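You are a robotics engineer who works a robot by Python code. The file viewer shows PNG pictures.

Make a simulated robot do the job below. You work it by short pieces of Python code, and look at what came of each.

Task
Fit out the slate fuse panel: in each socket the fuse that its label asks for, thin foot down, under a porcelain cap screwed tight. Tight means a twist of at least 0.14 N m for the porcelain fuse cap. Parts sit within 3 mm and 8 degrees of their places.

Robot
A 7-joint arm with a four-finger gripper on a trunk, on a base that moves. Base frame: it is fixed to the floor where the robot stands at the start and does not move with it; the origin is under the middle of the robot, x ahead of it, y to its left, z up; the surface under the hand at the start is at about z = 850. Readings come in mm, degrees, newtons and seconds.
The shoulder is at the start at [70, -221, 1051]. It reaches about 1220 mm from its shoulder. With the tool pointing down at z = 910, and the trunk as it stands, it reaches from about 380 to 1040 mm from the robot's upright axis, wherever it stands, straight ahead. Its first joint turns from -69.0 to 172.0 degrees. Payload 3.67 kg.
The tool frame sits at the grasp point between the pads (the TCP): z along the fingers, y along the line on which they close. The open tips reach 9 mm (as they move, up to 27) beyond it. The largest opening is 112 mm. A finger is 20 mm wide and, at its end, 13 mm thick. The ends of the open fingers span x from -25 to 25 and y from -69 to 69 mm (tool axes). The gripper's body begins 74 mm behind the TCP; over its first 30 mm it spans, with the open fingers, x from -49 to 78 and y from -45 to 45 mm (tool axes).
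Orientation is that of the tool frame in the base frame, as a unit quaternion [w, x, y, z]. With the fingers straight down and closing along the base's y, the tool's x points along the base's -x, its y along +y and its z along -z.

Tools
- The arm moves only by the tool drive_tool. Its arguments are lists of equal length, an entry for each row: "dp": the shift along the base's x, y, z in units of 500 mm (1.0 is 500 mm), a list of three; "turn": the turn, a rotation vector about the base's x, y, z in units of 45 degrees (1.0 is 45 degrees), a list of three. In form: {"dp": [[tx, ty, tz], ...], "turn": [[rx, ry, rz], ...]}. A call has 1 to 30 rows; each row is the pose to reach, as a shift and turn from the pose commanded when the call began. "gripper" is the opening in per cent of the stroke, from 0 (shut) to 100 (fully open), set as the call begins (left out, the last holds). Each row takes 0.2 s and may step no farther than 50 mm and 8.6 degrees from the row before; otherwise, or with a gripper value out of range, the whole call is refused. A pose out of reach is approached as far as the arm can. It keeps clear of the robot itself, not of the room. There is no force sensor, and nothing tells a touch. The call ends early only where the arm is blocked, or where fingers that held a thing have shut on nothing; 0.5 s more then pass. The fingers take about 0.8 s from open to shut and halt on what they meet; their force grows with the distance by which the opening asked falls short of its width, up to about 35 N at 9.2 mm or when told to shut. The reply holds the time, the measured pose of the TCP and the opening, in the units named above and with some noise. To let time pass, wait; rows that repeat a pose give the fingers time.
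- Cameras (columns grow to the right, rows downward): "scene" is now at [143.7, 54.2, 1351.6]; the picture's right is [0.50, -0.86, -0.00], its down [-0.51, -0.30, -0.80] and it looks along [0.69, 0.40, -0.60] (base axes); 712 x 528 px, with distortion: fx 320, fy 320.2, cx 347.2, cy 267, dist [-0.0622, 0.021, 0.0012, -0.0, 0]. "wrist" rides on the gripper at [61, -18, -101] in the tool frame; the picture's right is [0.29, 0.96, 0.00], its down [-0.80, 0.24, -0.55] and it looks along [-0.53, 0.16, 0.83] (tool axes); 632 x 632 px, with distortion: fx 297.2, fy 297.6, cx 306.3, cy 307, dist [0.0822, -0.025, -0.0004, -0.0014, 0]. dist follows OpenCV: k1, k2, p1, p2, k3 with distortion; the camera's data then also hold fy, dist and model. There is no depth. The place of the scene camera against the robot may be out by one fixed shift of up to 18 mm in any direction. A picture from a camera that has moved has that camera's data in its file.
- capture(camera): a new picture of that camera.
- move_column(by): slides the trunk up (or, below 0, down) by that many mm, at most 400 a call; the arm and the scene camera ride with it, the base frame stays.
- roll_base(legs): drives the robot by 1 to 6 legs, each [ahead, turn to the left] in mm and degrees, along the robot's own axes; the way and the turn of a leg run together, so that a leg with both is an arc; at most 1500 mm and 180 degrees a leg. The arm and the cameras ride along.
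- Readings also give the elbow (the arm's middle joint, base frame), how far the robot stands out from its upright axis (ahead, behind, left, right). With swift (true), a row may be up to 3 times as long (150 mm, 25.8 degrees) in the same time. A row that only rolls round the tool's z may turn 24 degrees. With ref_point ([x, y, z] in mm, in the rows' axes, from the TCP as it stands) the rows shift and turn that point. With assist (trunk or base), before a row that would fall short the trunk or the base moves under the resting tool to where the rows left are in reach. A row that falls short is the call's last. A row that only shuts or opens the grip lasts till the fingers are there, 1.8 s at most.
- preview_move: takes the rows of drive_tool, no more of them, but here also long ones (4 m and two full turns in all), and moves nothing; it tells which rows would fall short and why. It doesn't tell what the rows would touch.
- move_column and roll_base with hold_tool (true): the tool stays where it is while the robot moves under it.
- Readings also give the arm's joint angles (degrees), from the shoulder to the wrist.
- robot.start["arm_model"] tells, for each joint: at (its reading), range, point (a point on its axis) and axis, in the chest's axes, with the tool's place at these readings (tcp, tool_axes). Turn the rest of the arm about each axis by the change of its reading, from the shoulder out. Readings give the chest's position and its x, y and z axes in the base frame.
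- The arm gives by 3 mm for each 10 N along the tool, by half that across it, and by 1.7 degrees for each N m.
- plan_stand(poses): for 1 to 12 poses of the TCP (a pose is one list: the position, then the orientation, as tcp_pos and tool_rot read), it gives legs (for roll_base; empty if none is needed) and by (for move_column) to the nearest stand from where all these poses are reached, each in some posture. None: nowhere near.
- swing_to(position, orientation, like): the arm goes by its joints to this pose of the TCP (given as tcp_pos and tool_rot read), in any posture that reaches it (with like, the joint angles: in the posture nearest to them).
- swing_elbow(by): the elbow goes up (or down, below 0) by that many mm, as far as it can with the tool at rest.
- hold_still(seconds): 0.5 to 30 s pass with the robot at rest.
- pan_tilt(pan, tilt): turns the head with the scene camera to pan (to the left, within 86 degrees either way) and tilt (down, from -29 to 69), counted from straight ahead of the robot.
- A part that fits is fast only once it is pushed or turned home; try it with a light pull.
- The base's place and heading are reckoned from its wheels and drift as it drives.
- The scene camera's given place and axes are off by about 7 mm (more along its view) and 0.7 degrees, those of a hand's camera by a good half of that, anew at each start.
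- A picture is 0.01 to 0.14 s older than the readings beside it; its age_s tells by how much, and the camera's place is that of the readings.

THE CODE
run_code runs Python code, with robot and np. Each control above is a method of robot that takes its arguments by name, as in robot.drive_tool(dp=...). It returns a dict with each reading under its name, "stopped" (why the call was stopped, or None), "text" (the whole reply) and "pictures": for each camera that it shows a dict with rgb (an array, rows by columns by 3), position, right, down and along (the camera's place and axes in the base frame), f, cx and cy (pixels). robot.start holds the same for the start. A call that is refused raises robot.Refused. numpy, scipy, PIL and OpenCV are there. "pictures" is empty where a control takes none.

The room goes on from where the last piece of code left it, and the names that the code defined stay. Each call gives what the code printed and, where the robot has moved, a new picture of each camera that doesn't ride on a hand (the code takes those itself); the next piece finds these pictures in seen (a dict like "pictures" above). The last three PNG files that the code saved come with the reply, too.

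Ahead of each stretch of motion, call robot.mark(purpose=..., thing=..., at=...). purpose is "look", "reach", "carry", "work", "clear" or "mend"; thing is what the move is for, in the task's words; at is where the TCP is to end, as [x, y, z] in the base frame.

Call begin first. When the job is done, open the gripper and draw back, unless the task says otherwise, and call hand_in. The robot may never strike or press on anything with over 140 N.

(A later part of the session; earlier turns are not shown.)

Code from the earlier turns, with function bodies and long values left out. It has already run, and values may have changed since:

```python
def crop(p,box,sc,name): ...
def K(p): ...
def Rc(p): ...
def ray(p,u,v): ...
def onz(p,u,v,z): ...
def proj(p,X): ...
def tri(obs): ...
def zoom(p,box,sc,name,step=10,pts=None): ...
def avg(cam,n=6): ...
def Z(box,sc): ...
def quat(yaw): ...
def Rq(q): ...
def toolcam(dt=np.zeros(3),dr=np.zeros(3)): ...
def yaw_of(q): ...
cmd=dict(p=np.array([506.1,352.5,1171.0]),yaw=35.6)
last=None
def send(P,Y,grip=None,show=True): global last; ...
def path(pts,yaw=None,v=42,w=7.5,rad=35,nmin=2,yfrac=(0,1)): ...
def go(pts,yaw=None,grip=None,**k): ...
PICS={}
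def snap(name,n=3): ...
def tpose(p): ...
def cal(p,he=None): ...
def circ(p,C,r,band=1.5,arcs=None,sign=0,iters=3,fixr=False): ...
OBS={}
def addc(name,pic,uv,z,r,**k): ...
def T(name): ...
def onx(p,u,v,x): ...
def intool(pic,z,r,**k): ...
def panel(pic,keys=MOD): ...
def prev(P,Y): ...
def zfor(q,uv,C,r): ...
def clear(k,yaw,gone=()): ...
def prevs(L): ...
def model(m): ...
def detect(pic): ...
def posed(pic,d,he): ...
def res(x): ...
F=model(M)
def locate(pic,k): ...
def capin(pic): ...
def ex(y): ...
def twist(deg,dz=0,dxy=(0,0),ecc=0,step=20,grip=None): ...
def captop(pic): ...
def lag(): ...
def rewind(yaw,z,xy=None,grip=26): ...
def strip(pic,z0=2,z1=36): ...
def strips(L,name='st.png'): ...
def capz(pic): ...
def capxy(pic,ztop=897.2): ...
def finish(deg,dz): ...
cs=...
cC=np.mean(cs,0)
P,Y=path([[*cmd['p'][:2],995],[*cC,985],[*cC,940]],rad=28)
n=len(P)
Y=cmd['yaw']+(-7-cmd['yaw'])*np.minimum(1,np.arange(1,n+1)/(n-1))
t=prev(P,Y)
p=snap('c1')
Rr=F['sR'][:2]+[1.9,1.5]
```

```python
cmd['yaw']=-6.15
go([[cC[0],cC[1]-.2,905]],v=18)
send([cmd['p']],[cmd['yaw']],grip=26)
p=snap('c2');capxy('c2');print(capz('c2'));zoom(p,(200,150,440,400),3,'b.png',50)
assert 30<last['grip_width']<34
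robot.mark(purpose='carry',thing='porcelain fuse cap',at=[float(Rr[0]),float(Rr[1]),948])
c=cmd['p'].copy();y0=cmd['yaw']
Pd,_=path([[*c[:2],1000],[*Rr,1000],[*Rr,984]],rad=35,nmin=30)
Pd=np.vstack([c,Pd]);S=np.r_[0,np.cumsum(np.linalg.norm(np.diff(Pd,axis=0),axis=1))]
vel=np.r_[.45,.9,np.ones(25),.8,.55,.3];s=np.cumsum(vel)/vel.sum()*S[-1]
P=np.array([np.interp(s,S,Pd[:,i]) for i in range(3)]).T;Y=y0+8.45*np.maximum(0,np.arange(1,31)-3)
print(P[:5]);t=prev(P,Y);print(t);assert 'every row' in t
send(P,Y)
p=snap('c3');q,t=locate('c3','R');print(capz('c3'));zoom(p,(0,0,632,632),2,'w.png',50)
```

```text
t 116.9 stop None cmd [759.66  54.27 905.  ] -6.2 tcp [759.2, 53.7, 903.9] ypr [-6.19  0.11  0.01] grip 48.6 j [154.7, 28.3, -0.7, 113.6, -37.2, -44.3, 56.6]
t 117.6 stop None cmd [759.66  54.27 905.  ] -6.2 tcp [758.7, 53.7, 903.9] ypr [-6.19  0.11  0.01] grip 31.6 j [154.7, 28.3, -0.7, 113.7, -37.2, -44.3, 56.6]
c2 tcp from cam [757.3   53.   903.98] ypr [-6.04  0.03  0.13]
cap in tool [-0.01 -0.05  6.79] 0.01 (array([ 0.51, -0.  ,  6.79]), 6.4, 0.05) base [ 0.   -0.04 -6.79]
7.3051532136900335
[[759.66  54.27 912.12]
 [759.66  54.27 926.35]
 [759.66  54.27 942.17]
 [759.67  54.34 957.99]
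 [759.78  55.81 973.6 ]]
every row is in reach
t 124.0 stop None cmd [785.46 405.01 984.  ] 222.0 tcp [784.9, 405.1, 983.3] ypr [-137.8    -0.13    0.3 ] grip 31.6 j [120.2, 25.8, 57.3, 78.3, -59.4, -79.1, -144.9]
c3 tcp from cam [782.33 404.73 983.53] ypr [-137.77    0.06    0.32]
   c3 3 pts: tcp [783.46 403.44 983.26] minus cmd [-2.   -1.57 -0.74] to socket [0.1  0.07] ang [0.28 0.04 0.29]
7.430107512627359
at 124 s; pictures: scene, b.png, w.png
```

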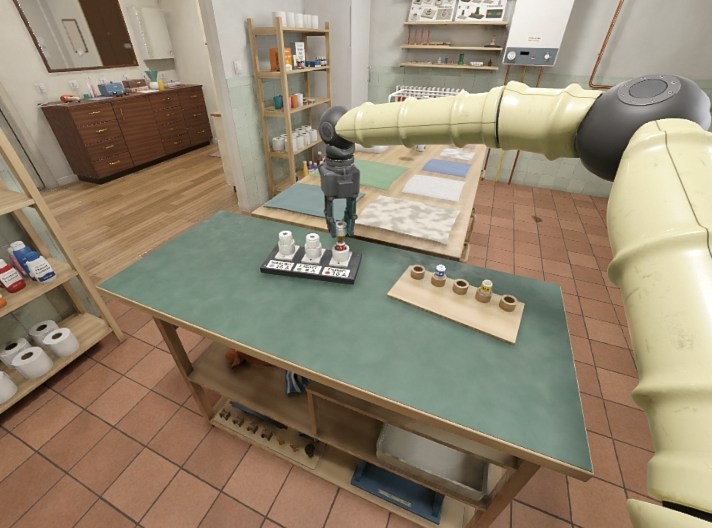

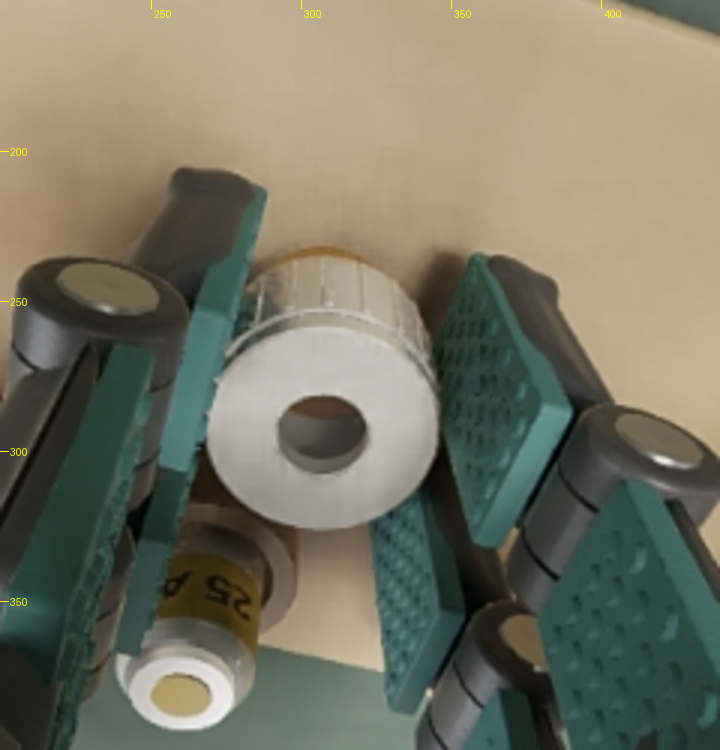

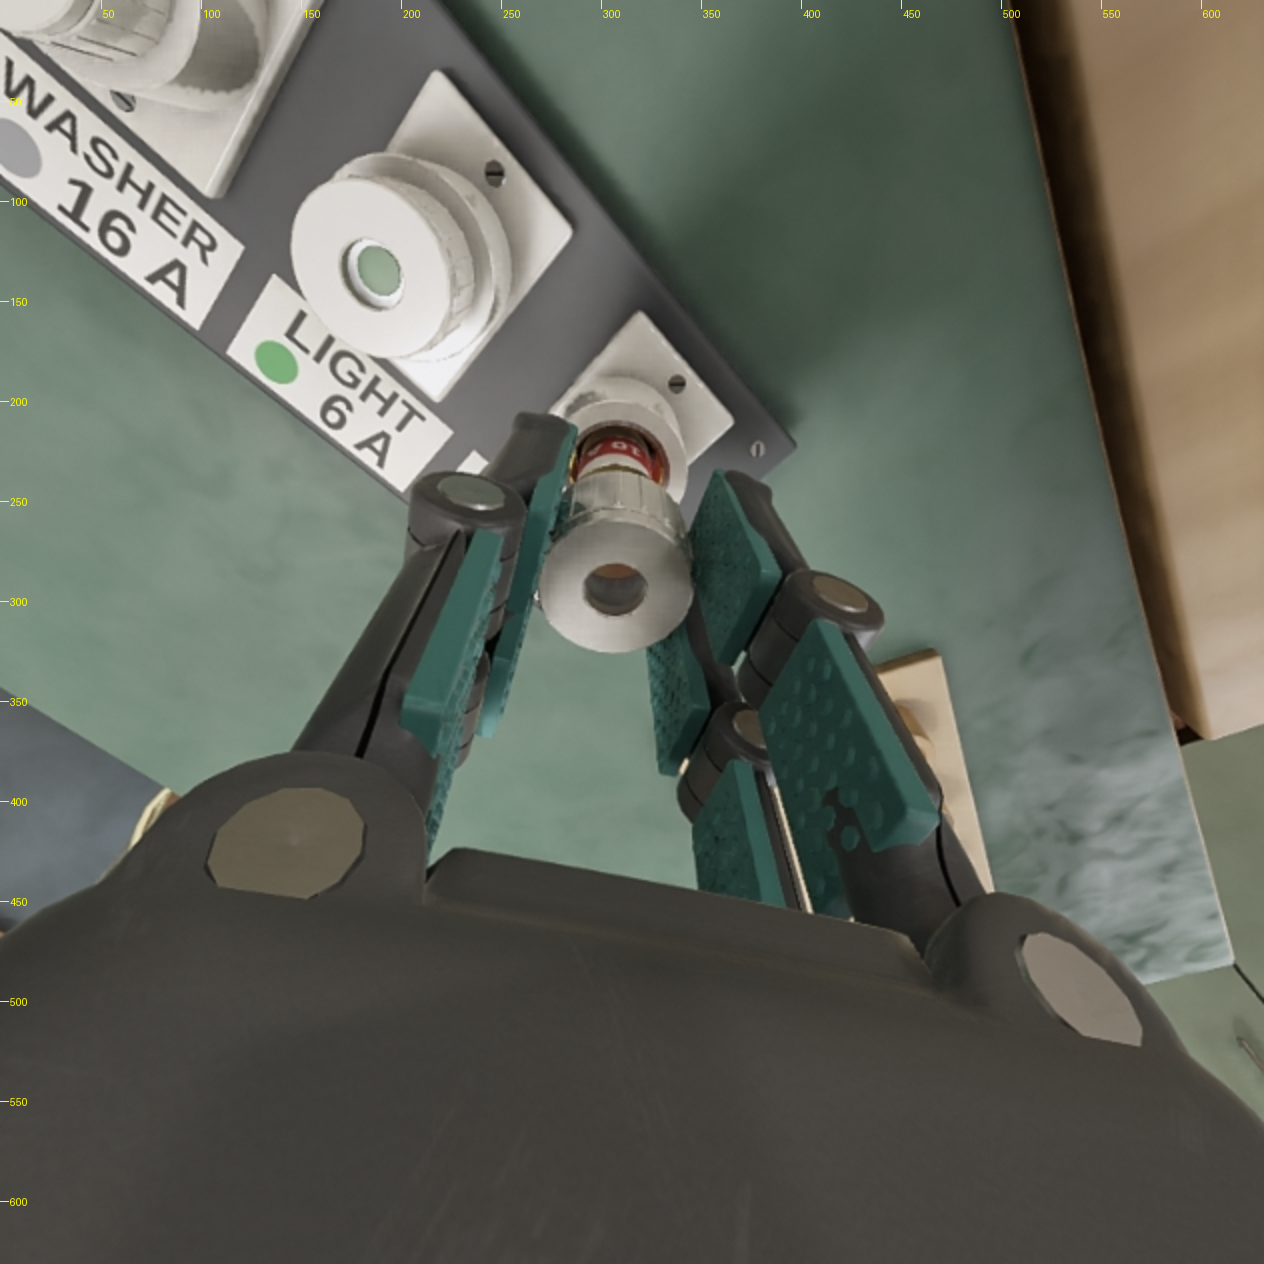

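```python
go([[*Rr,948.2]],yaw=238,v=12,w=8.4,yfrac=(0,.6))
p=snap('c4');q,t=locate('c4','R');print(capz('c4'),t[2]-capz('c4'))
assert t[2]-cmd['p'][2]<4.5
robot.mark(purpose='work',thing='porcelain fuse cap',at=[float(Rr[0]),float(Rr[1]),939])
twist(371,dz=-3.6,step=22.1)
p=snap('c5');q,t=locate('c5','R');top=t[2]-capz('c5');print(capz('c5'),top,lag())
assert top<941.6 and last['stopped'] is None
rewind(238,945.6,Rr)
twist(371,dz=-3.8,step=22.1)
p=snap('c6');q,t=locate('c6','R');print(capz('c6'),t[2]-capz('c6'),lag());zoom(p,(255,195,365,335),7,'w.png');strips(['c4','c5','tmp','c6'])
```

```text
t 125.3 stop None cmd [785.46 405.01 948.2 ] 238.0 tcp [784.9, 404.7, 950.0] ypr [-122.1     0.32    0.35] grip 31.6 j [117.0, 26.7, 59.2, 79.2, -62.4, -78.3, -159.3]
c4 tcp from cam [783.41 402.35 949.82] ypr [-122.17    0.26    0.16]
   c4 4 pts: tcp [783.51 402.99 949.83] minus cmd [-1.95 -2.02  1.63] to socket [0.05 0.52] ang [-0.1   0.27  0.19]
7.204702322953409 942.6267218086931
t 129.1 stop None cmd [785.46 405.01 944.6 ] -133.0 tcp [785.4, 403.2, 946.3] ypr [-133.08    0.15    0.06] grip 31.6 j [135.9, -14.8, -8.4, 79.3, 19.6, -58.8, 162.4]
c5 tcp from cam [782.09 403.72 946.78] ypr [-133.13    0.31   -0.03]
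   c5 2 pts: tcp [783.49 403.3  946.04] minus cmd [-1.97 -1.71  1.44] to socket [0.07 0.21] ang [ 0.05  0.3  -0.04]
6.699802414340681 939.3400070568209 -0.0760778620079634
t 130.2 stop None cmd [785.46 405.01 944.6 ] -133.0 tcp [785.5, 405.2, 945.2] ypr [-132.72    0.15    0.06] grip 45.7 j [135.8, -14.7, -8.4, 79.2, 19.5, -58.7, 162.1]
t 133.9 stop None cmd [785.46 405.01 945.6 ] 238.0 tcp [784.6, 405.6, 945.8] ypr [-121.59   -0.14    0.21] grip 45.7 j [116.6, 26.8, 59.5, 79.3, -63.1, -78.3, -159.5]
tmp tcp from cam [783.04 405.64 946.48] ypr [-121.72    0.      0.11]
   cap top in tool [-2.14  0.34  8.26] raw [-1.99  0.29  8.  ] 16.39 0.09
t 134.9 stop None cmd [785.46 405.01 945.6 ] 238.0 tcp [782.9, 405.8, 946.5] ypr [-121.59    0.01    0.26] grip 32.0 j [116.6, 26.9, 59.5, 79.4, -63.1, -78.2, -159.4]
t 138.8 stop None cmd [785.46 405.01 941.8 ] -133.0 tcp [783.1, 405.3, 941.0] ypr [-133.08    0.06   -0.15] grip 31.2 j [135.7, -14.6, -8.0, 79.3, 18.9, -58.4, 162.9]
c6 tcp from cam [783.44 403.83 941.75] ypr [-133.13    0.16    0.03]
   c6 2 pts: tcp [783.71 403.43 941.31] minus cmd [-1.76 -1.58 -0.49] to socket [-0.14  0.08] ang [-0.13  0.15  0.01]
5.01504396236264 936.2990445573098 -0.07592122656339484
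at 139 s; pictures: scene, w.png, st.png
```

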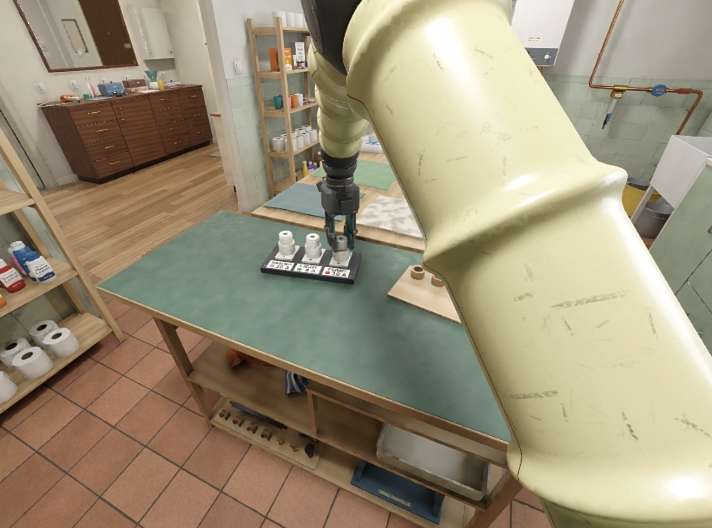

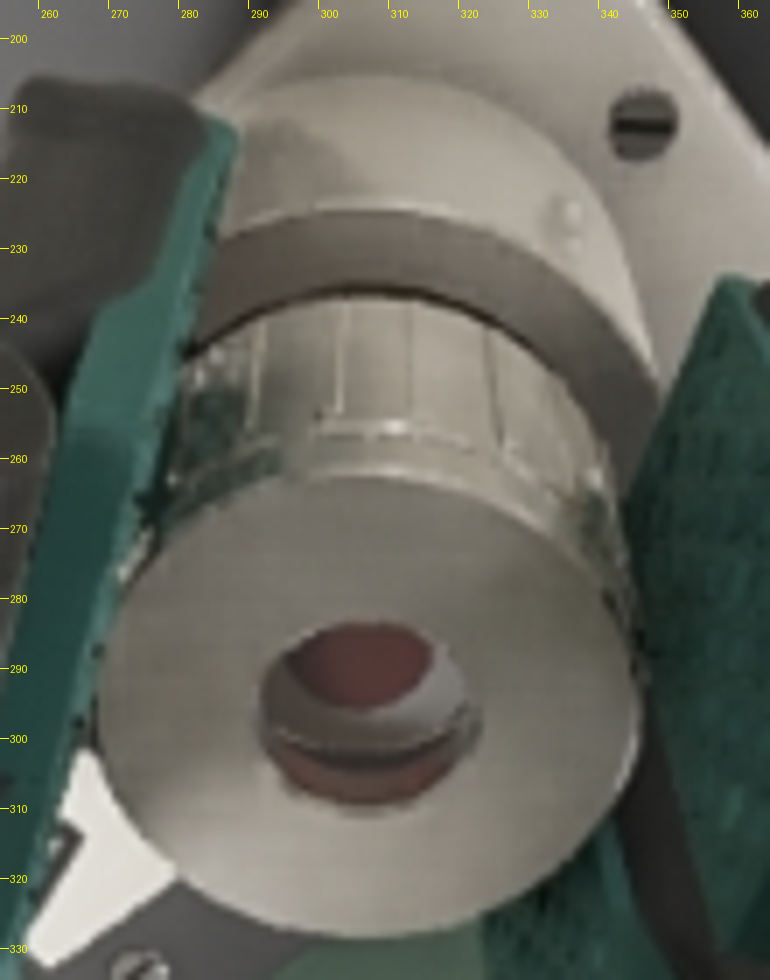

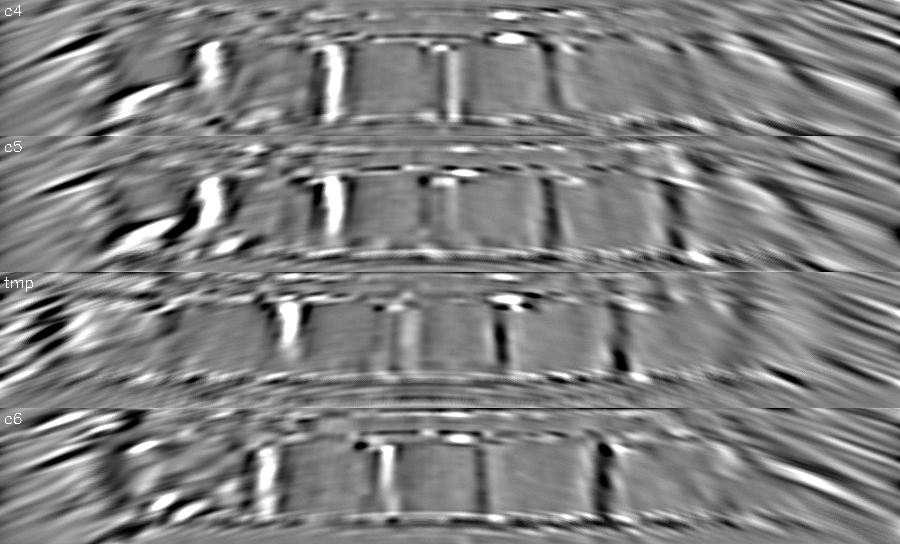

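```python
rewind(238,942.2,Rr,grip=24)
finish(362,-3.6)
p=snap('c8');q,t=locate('c8','R');print(capz('c8'),t[2]-capz('c8'),'lag',lag())
twist(9,step=5)
p=snap('c9');q,t=locate('c9','R');print(capz('c9'),t[2]-capz('c9'),'lag',lag());zoom(p,(255,195,365,335),7,'w.png');strips(['tmp','c8','c9'])
```

```text
t 140.2 stop None cmd [785.46 405.01 941.8 ] -133.0 tcp [783.1, 406.8, 942.3] ypr [-132.97    0.05    0.11] grip 45.9 j [135.8, -14.5, -7.9, 79.3, 18.8, -58.4, 162.8]
t 143.9 stop None cmd [785.46 405.01 942.2 ] 238.0 tcp [783.6, 406.8, 941.9] ypr [-121.59   -0.1     0.06] grip 45.9 j [116.5, 26.6, 59.1, 79.4, -62.9, -77.9, -159.6]
tmp tcp from cam [783.79 405.11 942.22] ypr [-121.63    0.02   -0.01]
   cap top in tool [-2.15  0.84  7.74] raw [-2.3   0.88  8.  ] 16.47 0.1
t 144.4 stop None cmd [785.46 405.01 942.2 ] 238.0 tcp [784.5, 405.0, 941.8] ypr [-122.     -0.06   -0.1 ] grip 31.9 j [116.6, 26.6, 59.0, 79.4, -62.9, -77.9, -159.3]
t 148.9 stop None cmd [785.46 405.01 938.6 ] -124.0 tcp [784.1, 405.5, 939.1] ypr [-123.54    0.     -0.  ] grip 31.6 j [135.9, -12.8, -5.5, 79.5, 15.5, -57.4, 155.6]
c8 tcp from cam [782.71 403.9  940.09] ypr [-123.56    0.04   -0.06]
   c8 4 pts: tcp [783.84 403.93 939.16] minus cmd [-1.62 -1.08  0.56] to socket [-0.28 -0.42] ang [ 0.56  0.02 -0.06]
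5.558809832114264 933.5976181451049 lag 0.4618036587741301
t 149.6 stop None cmd [785.46 405.01 938.6 ] -133.0 tcp [784.1, 405.3, 939.1] ypr [-132.46   -0.05   -0.1 ] grip 32.1 j [135.7, -14.3, -7.5, 79.4, 18.1, -58.0, 162.7]
c9 tcp from cam [783.55 405.36 939.13] ypr [-132.46    0.02   -0.22]
   c9 2 pts: tcp [783.87 403.82 939.14] minus cmd [-1.6  -1.19  0.54] to socket [-0.3  -0.31] ang [ 0.79  0.03 -0.23]
5.91107550679105 933.2263871005853 lag 0.5409093311781703
at 150 s; pictures: scene, w.png, st.png
```

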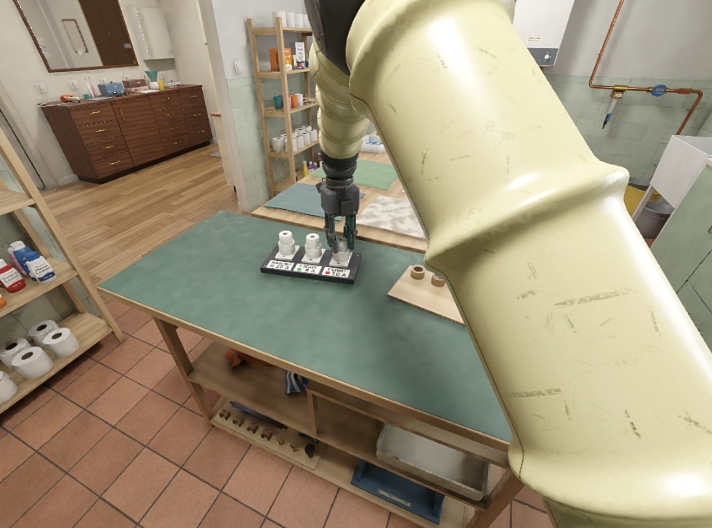

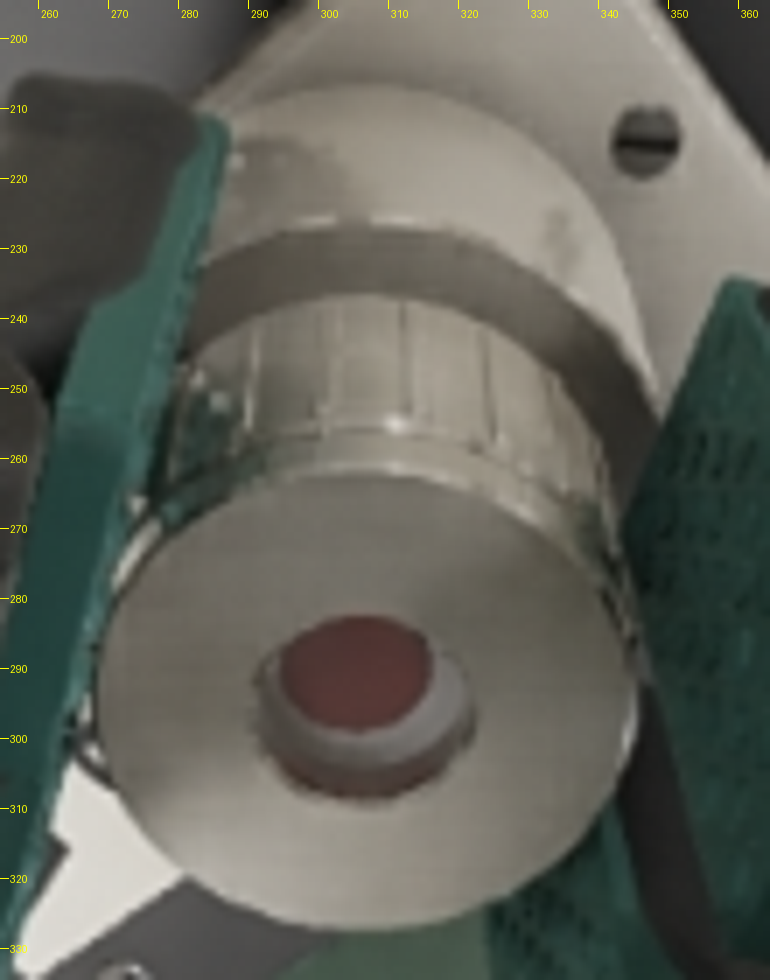

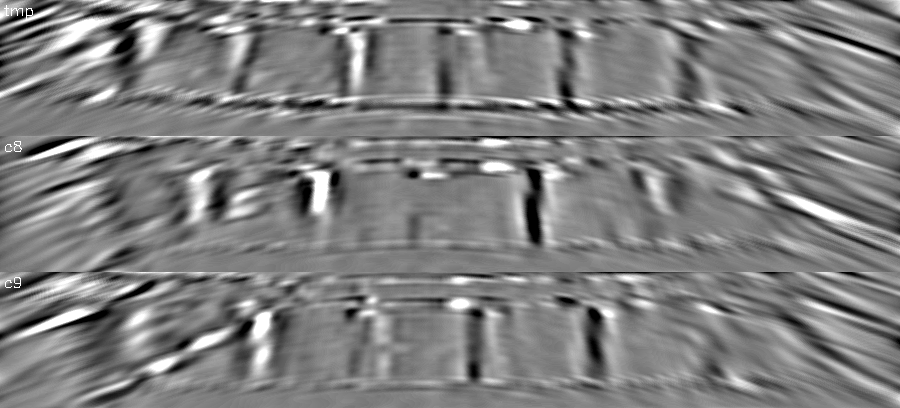

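```python
robot.mark(purpose='clear',thing='porcelain fuse cap',at=[720,300,1110])
send([cmd['p']],[cmd['yaw']],grip=52)
P,Y=path([[*Rr,1010],[720,300,1110]],rad=35,v=36)
Y=cmd['yaw']+8.3*np.arange(1,len(P)+1)
t=prev(P,Y);print(t);assert 'every row' in t
send(P,Y)
p=snap('end');zoom(p,(0,0,632,632),2,'w.png',50)
s=avg('scene',4);zoom(s,(250,215,370,295),10,'a.png');zoom(s,(380,245,535,350),7,'b.png')
```

```text
t 150.4 stop None cmd [785.46 405.01 938.6 ] -133.0 tcp [783.6, 405.7, 938.8] ypr [-132.97   -0.05   -0.11] grip 52.4 j [135.7, -14.4, -7.6, 79.4, 18.3, -58.0, 163.2]
every row is in reach
t 152.9 stop None cmd [ 720.  300. 1110.] -58.3 tcp [717.6, 299.8, 1108.7] ypr [-57.9   -0.1   -0.06] grip 52.4 j [155.8, 2.6, 8.1, 92.5, -6.4, -63.9, 102.7]
end tcp from cam [ 716.19  299.61 1110.73] ypr [-57.93  -0.03  -0.15]
at 153 s; pictures: scene, w.png, a.png, b.png
```

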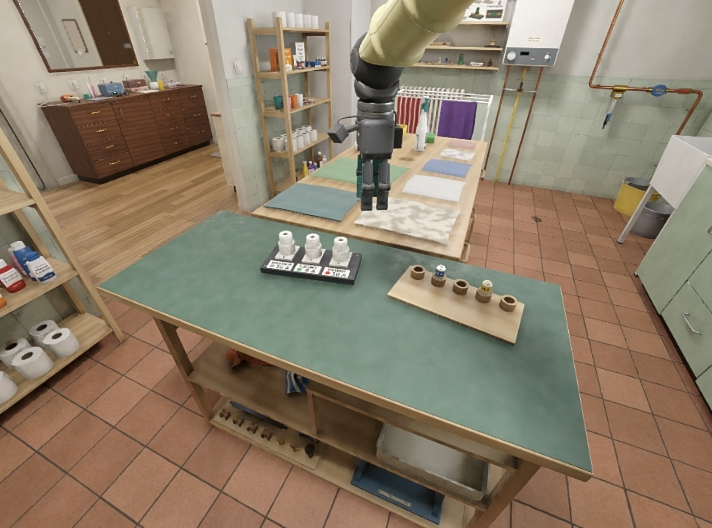

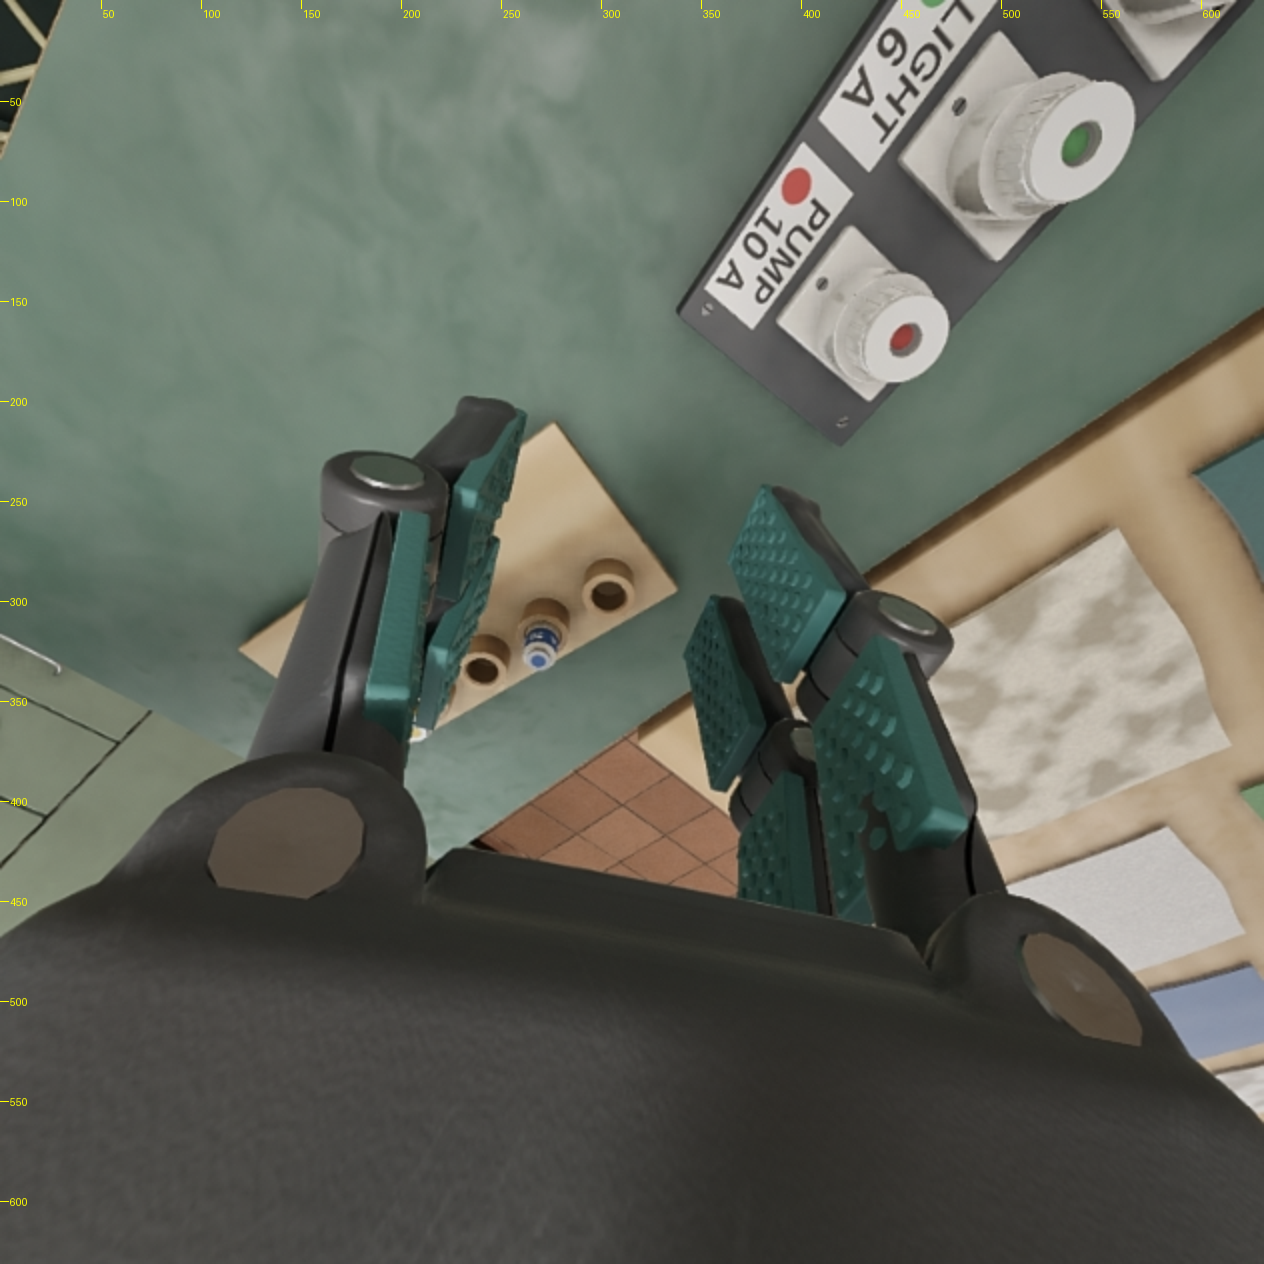

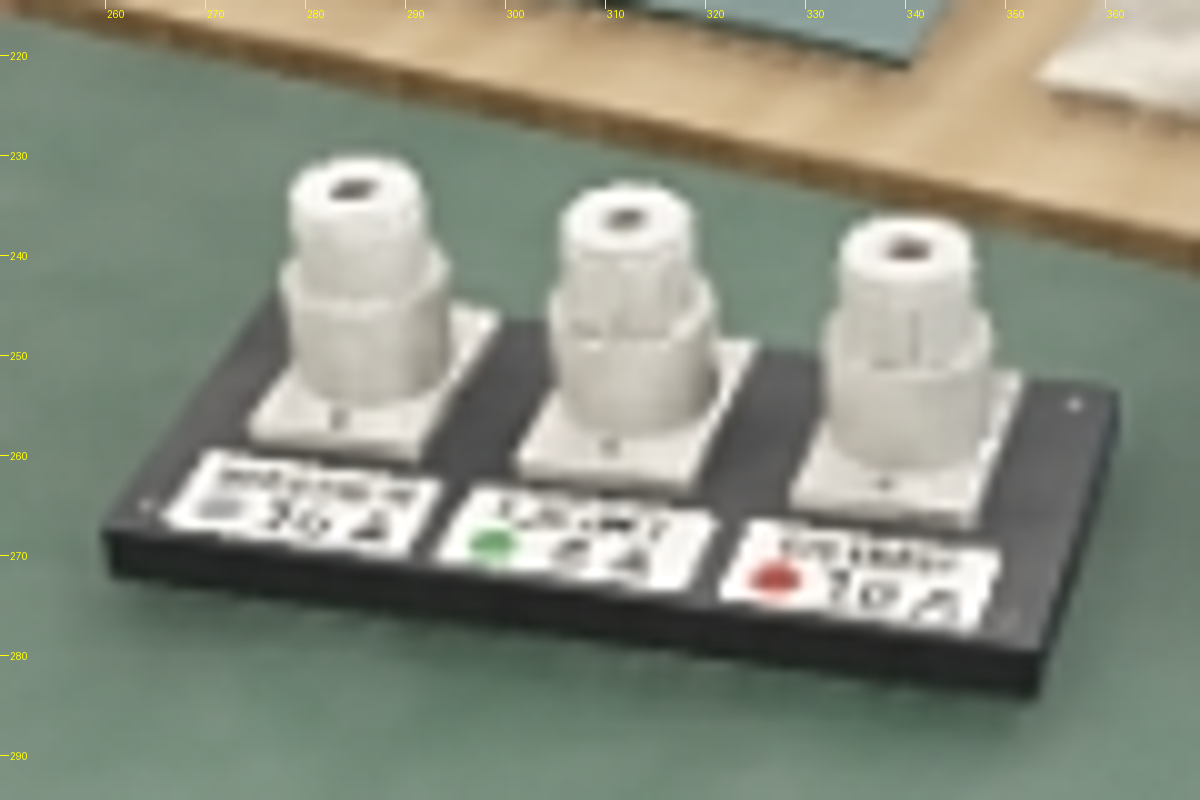

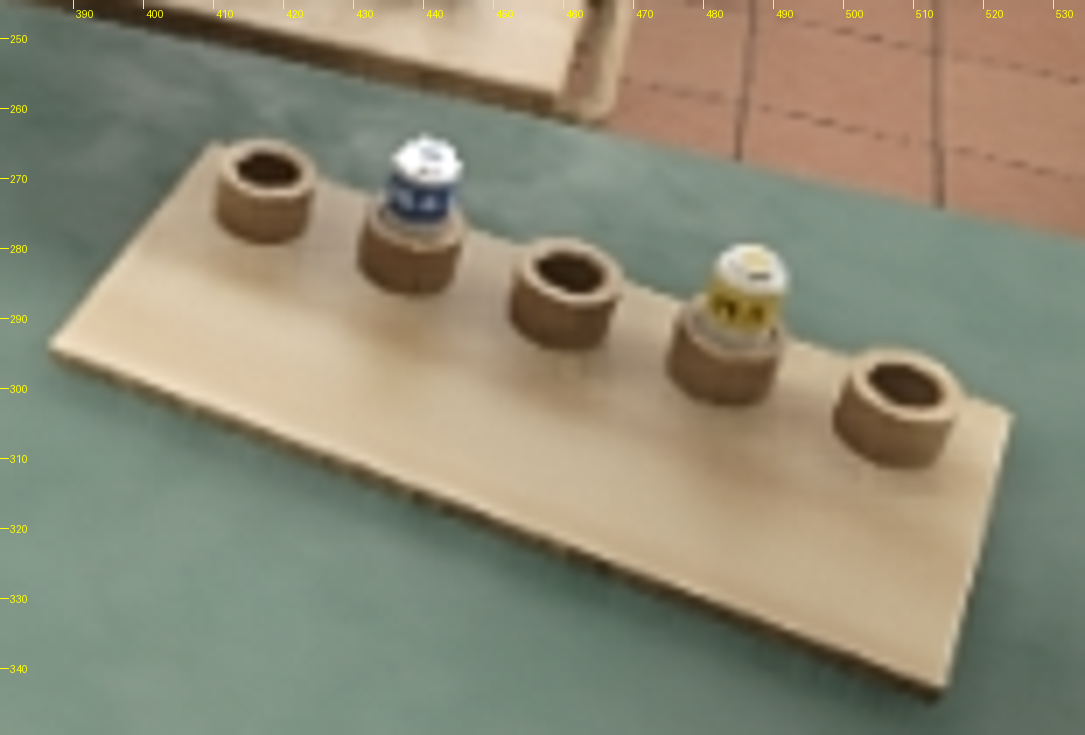

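Request:
hand_in()

```text
Handed in.
```

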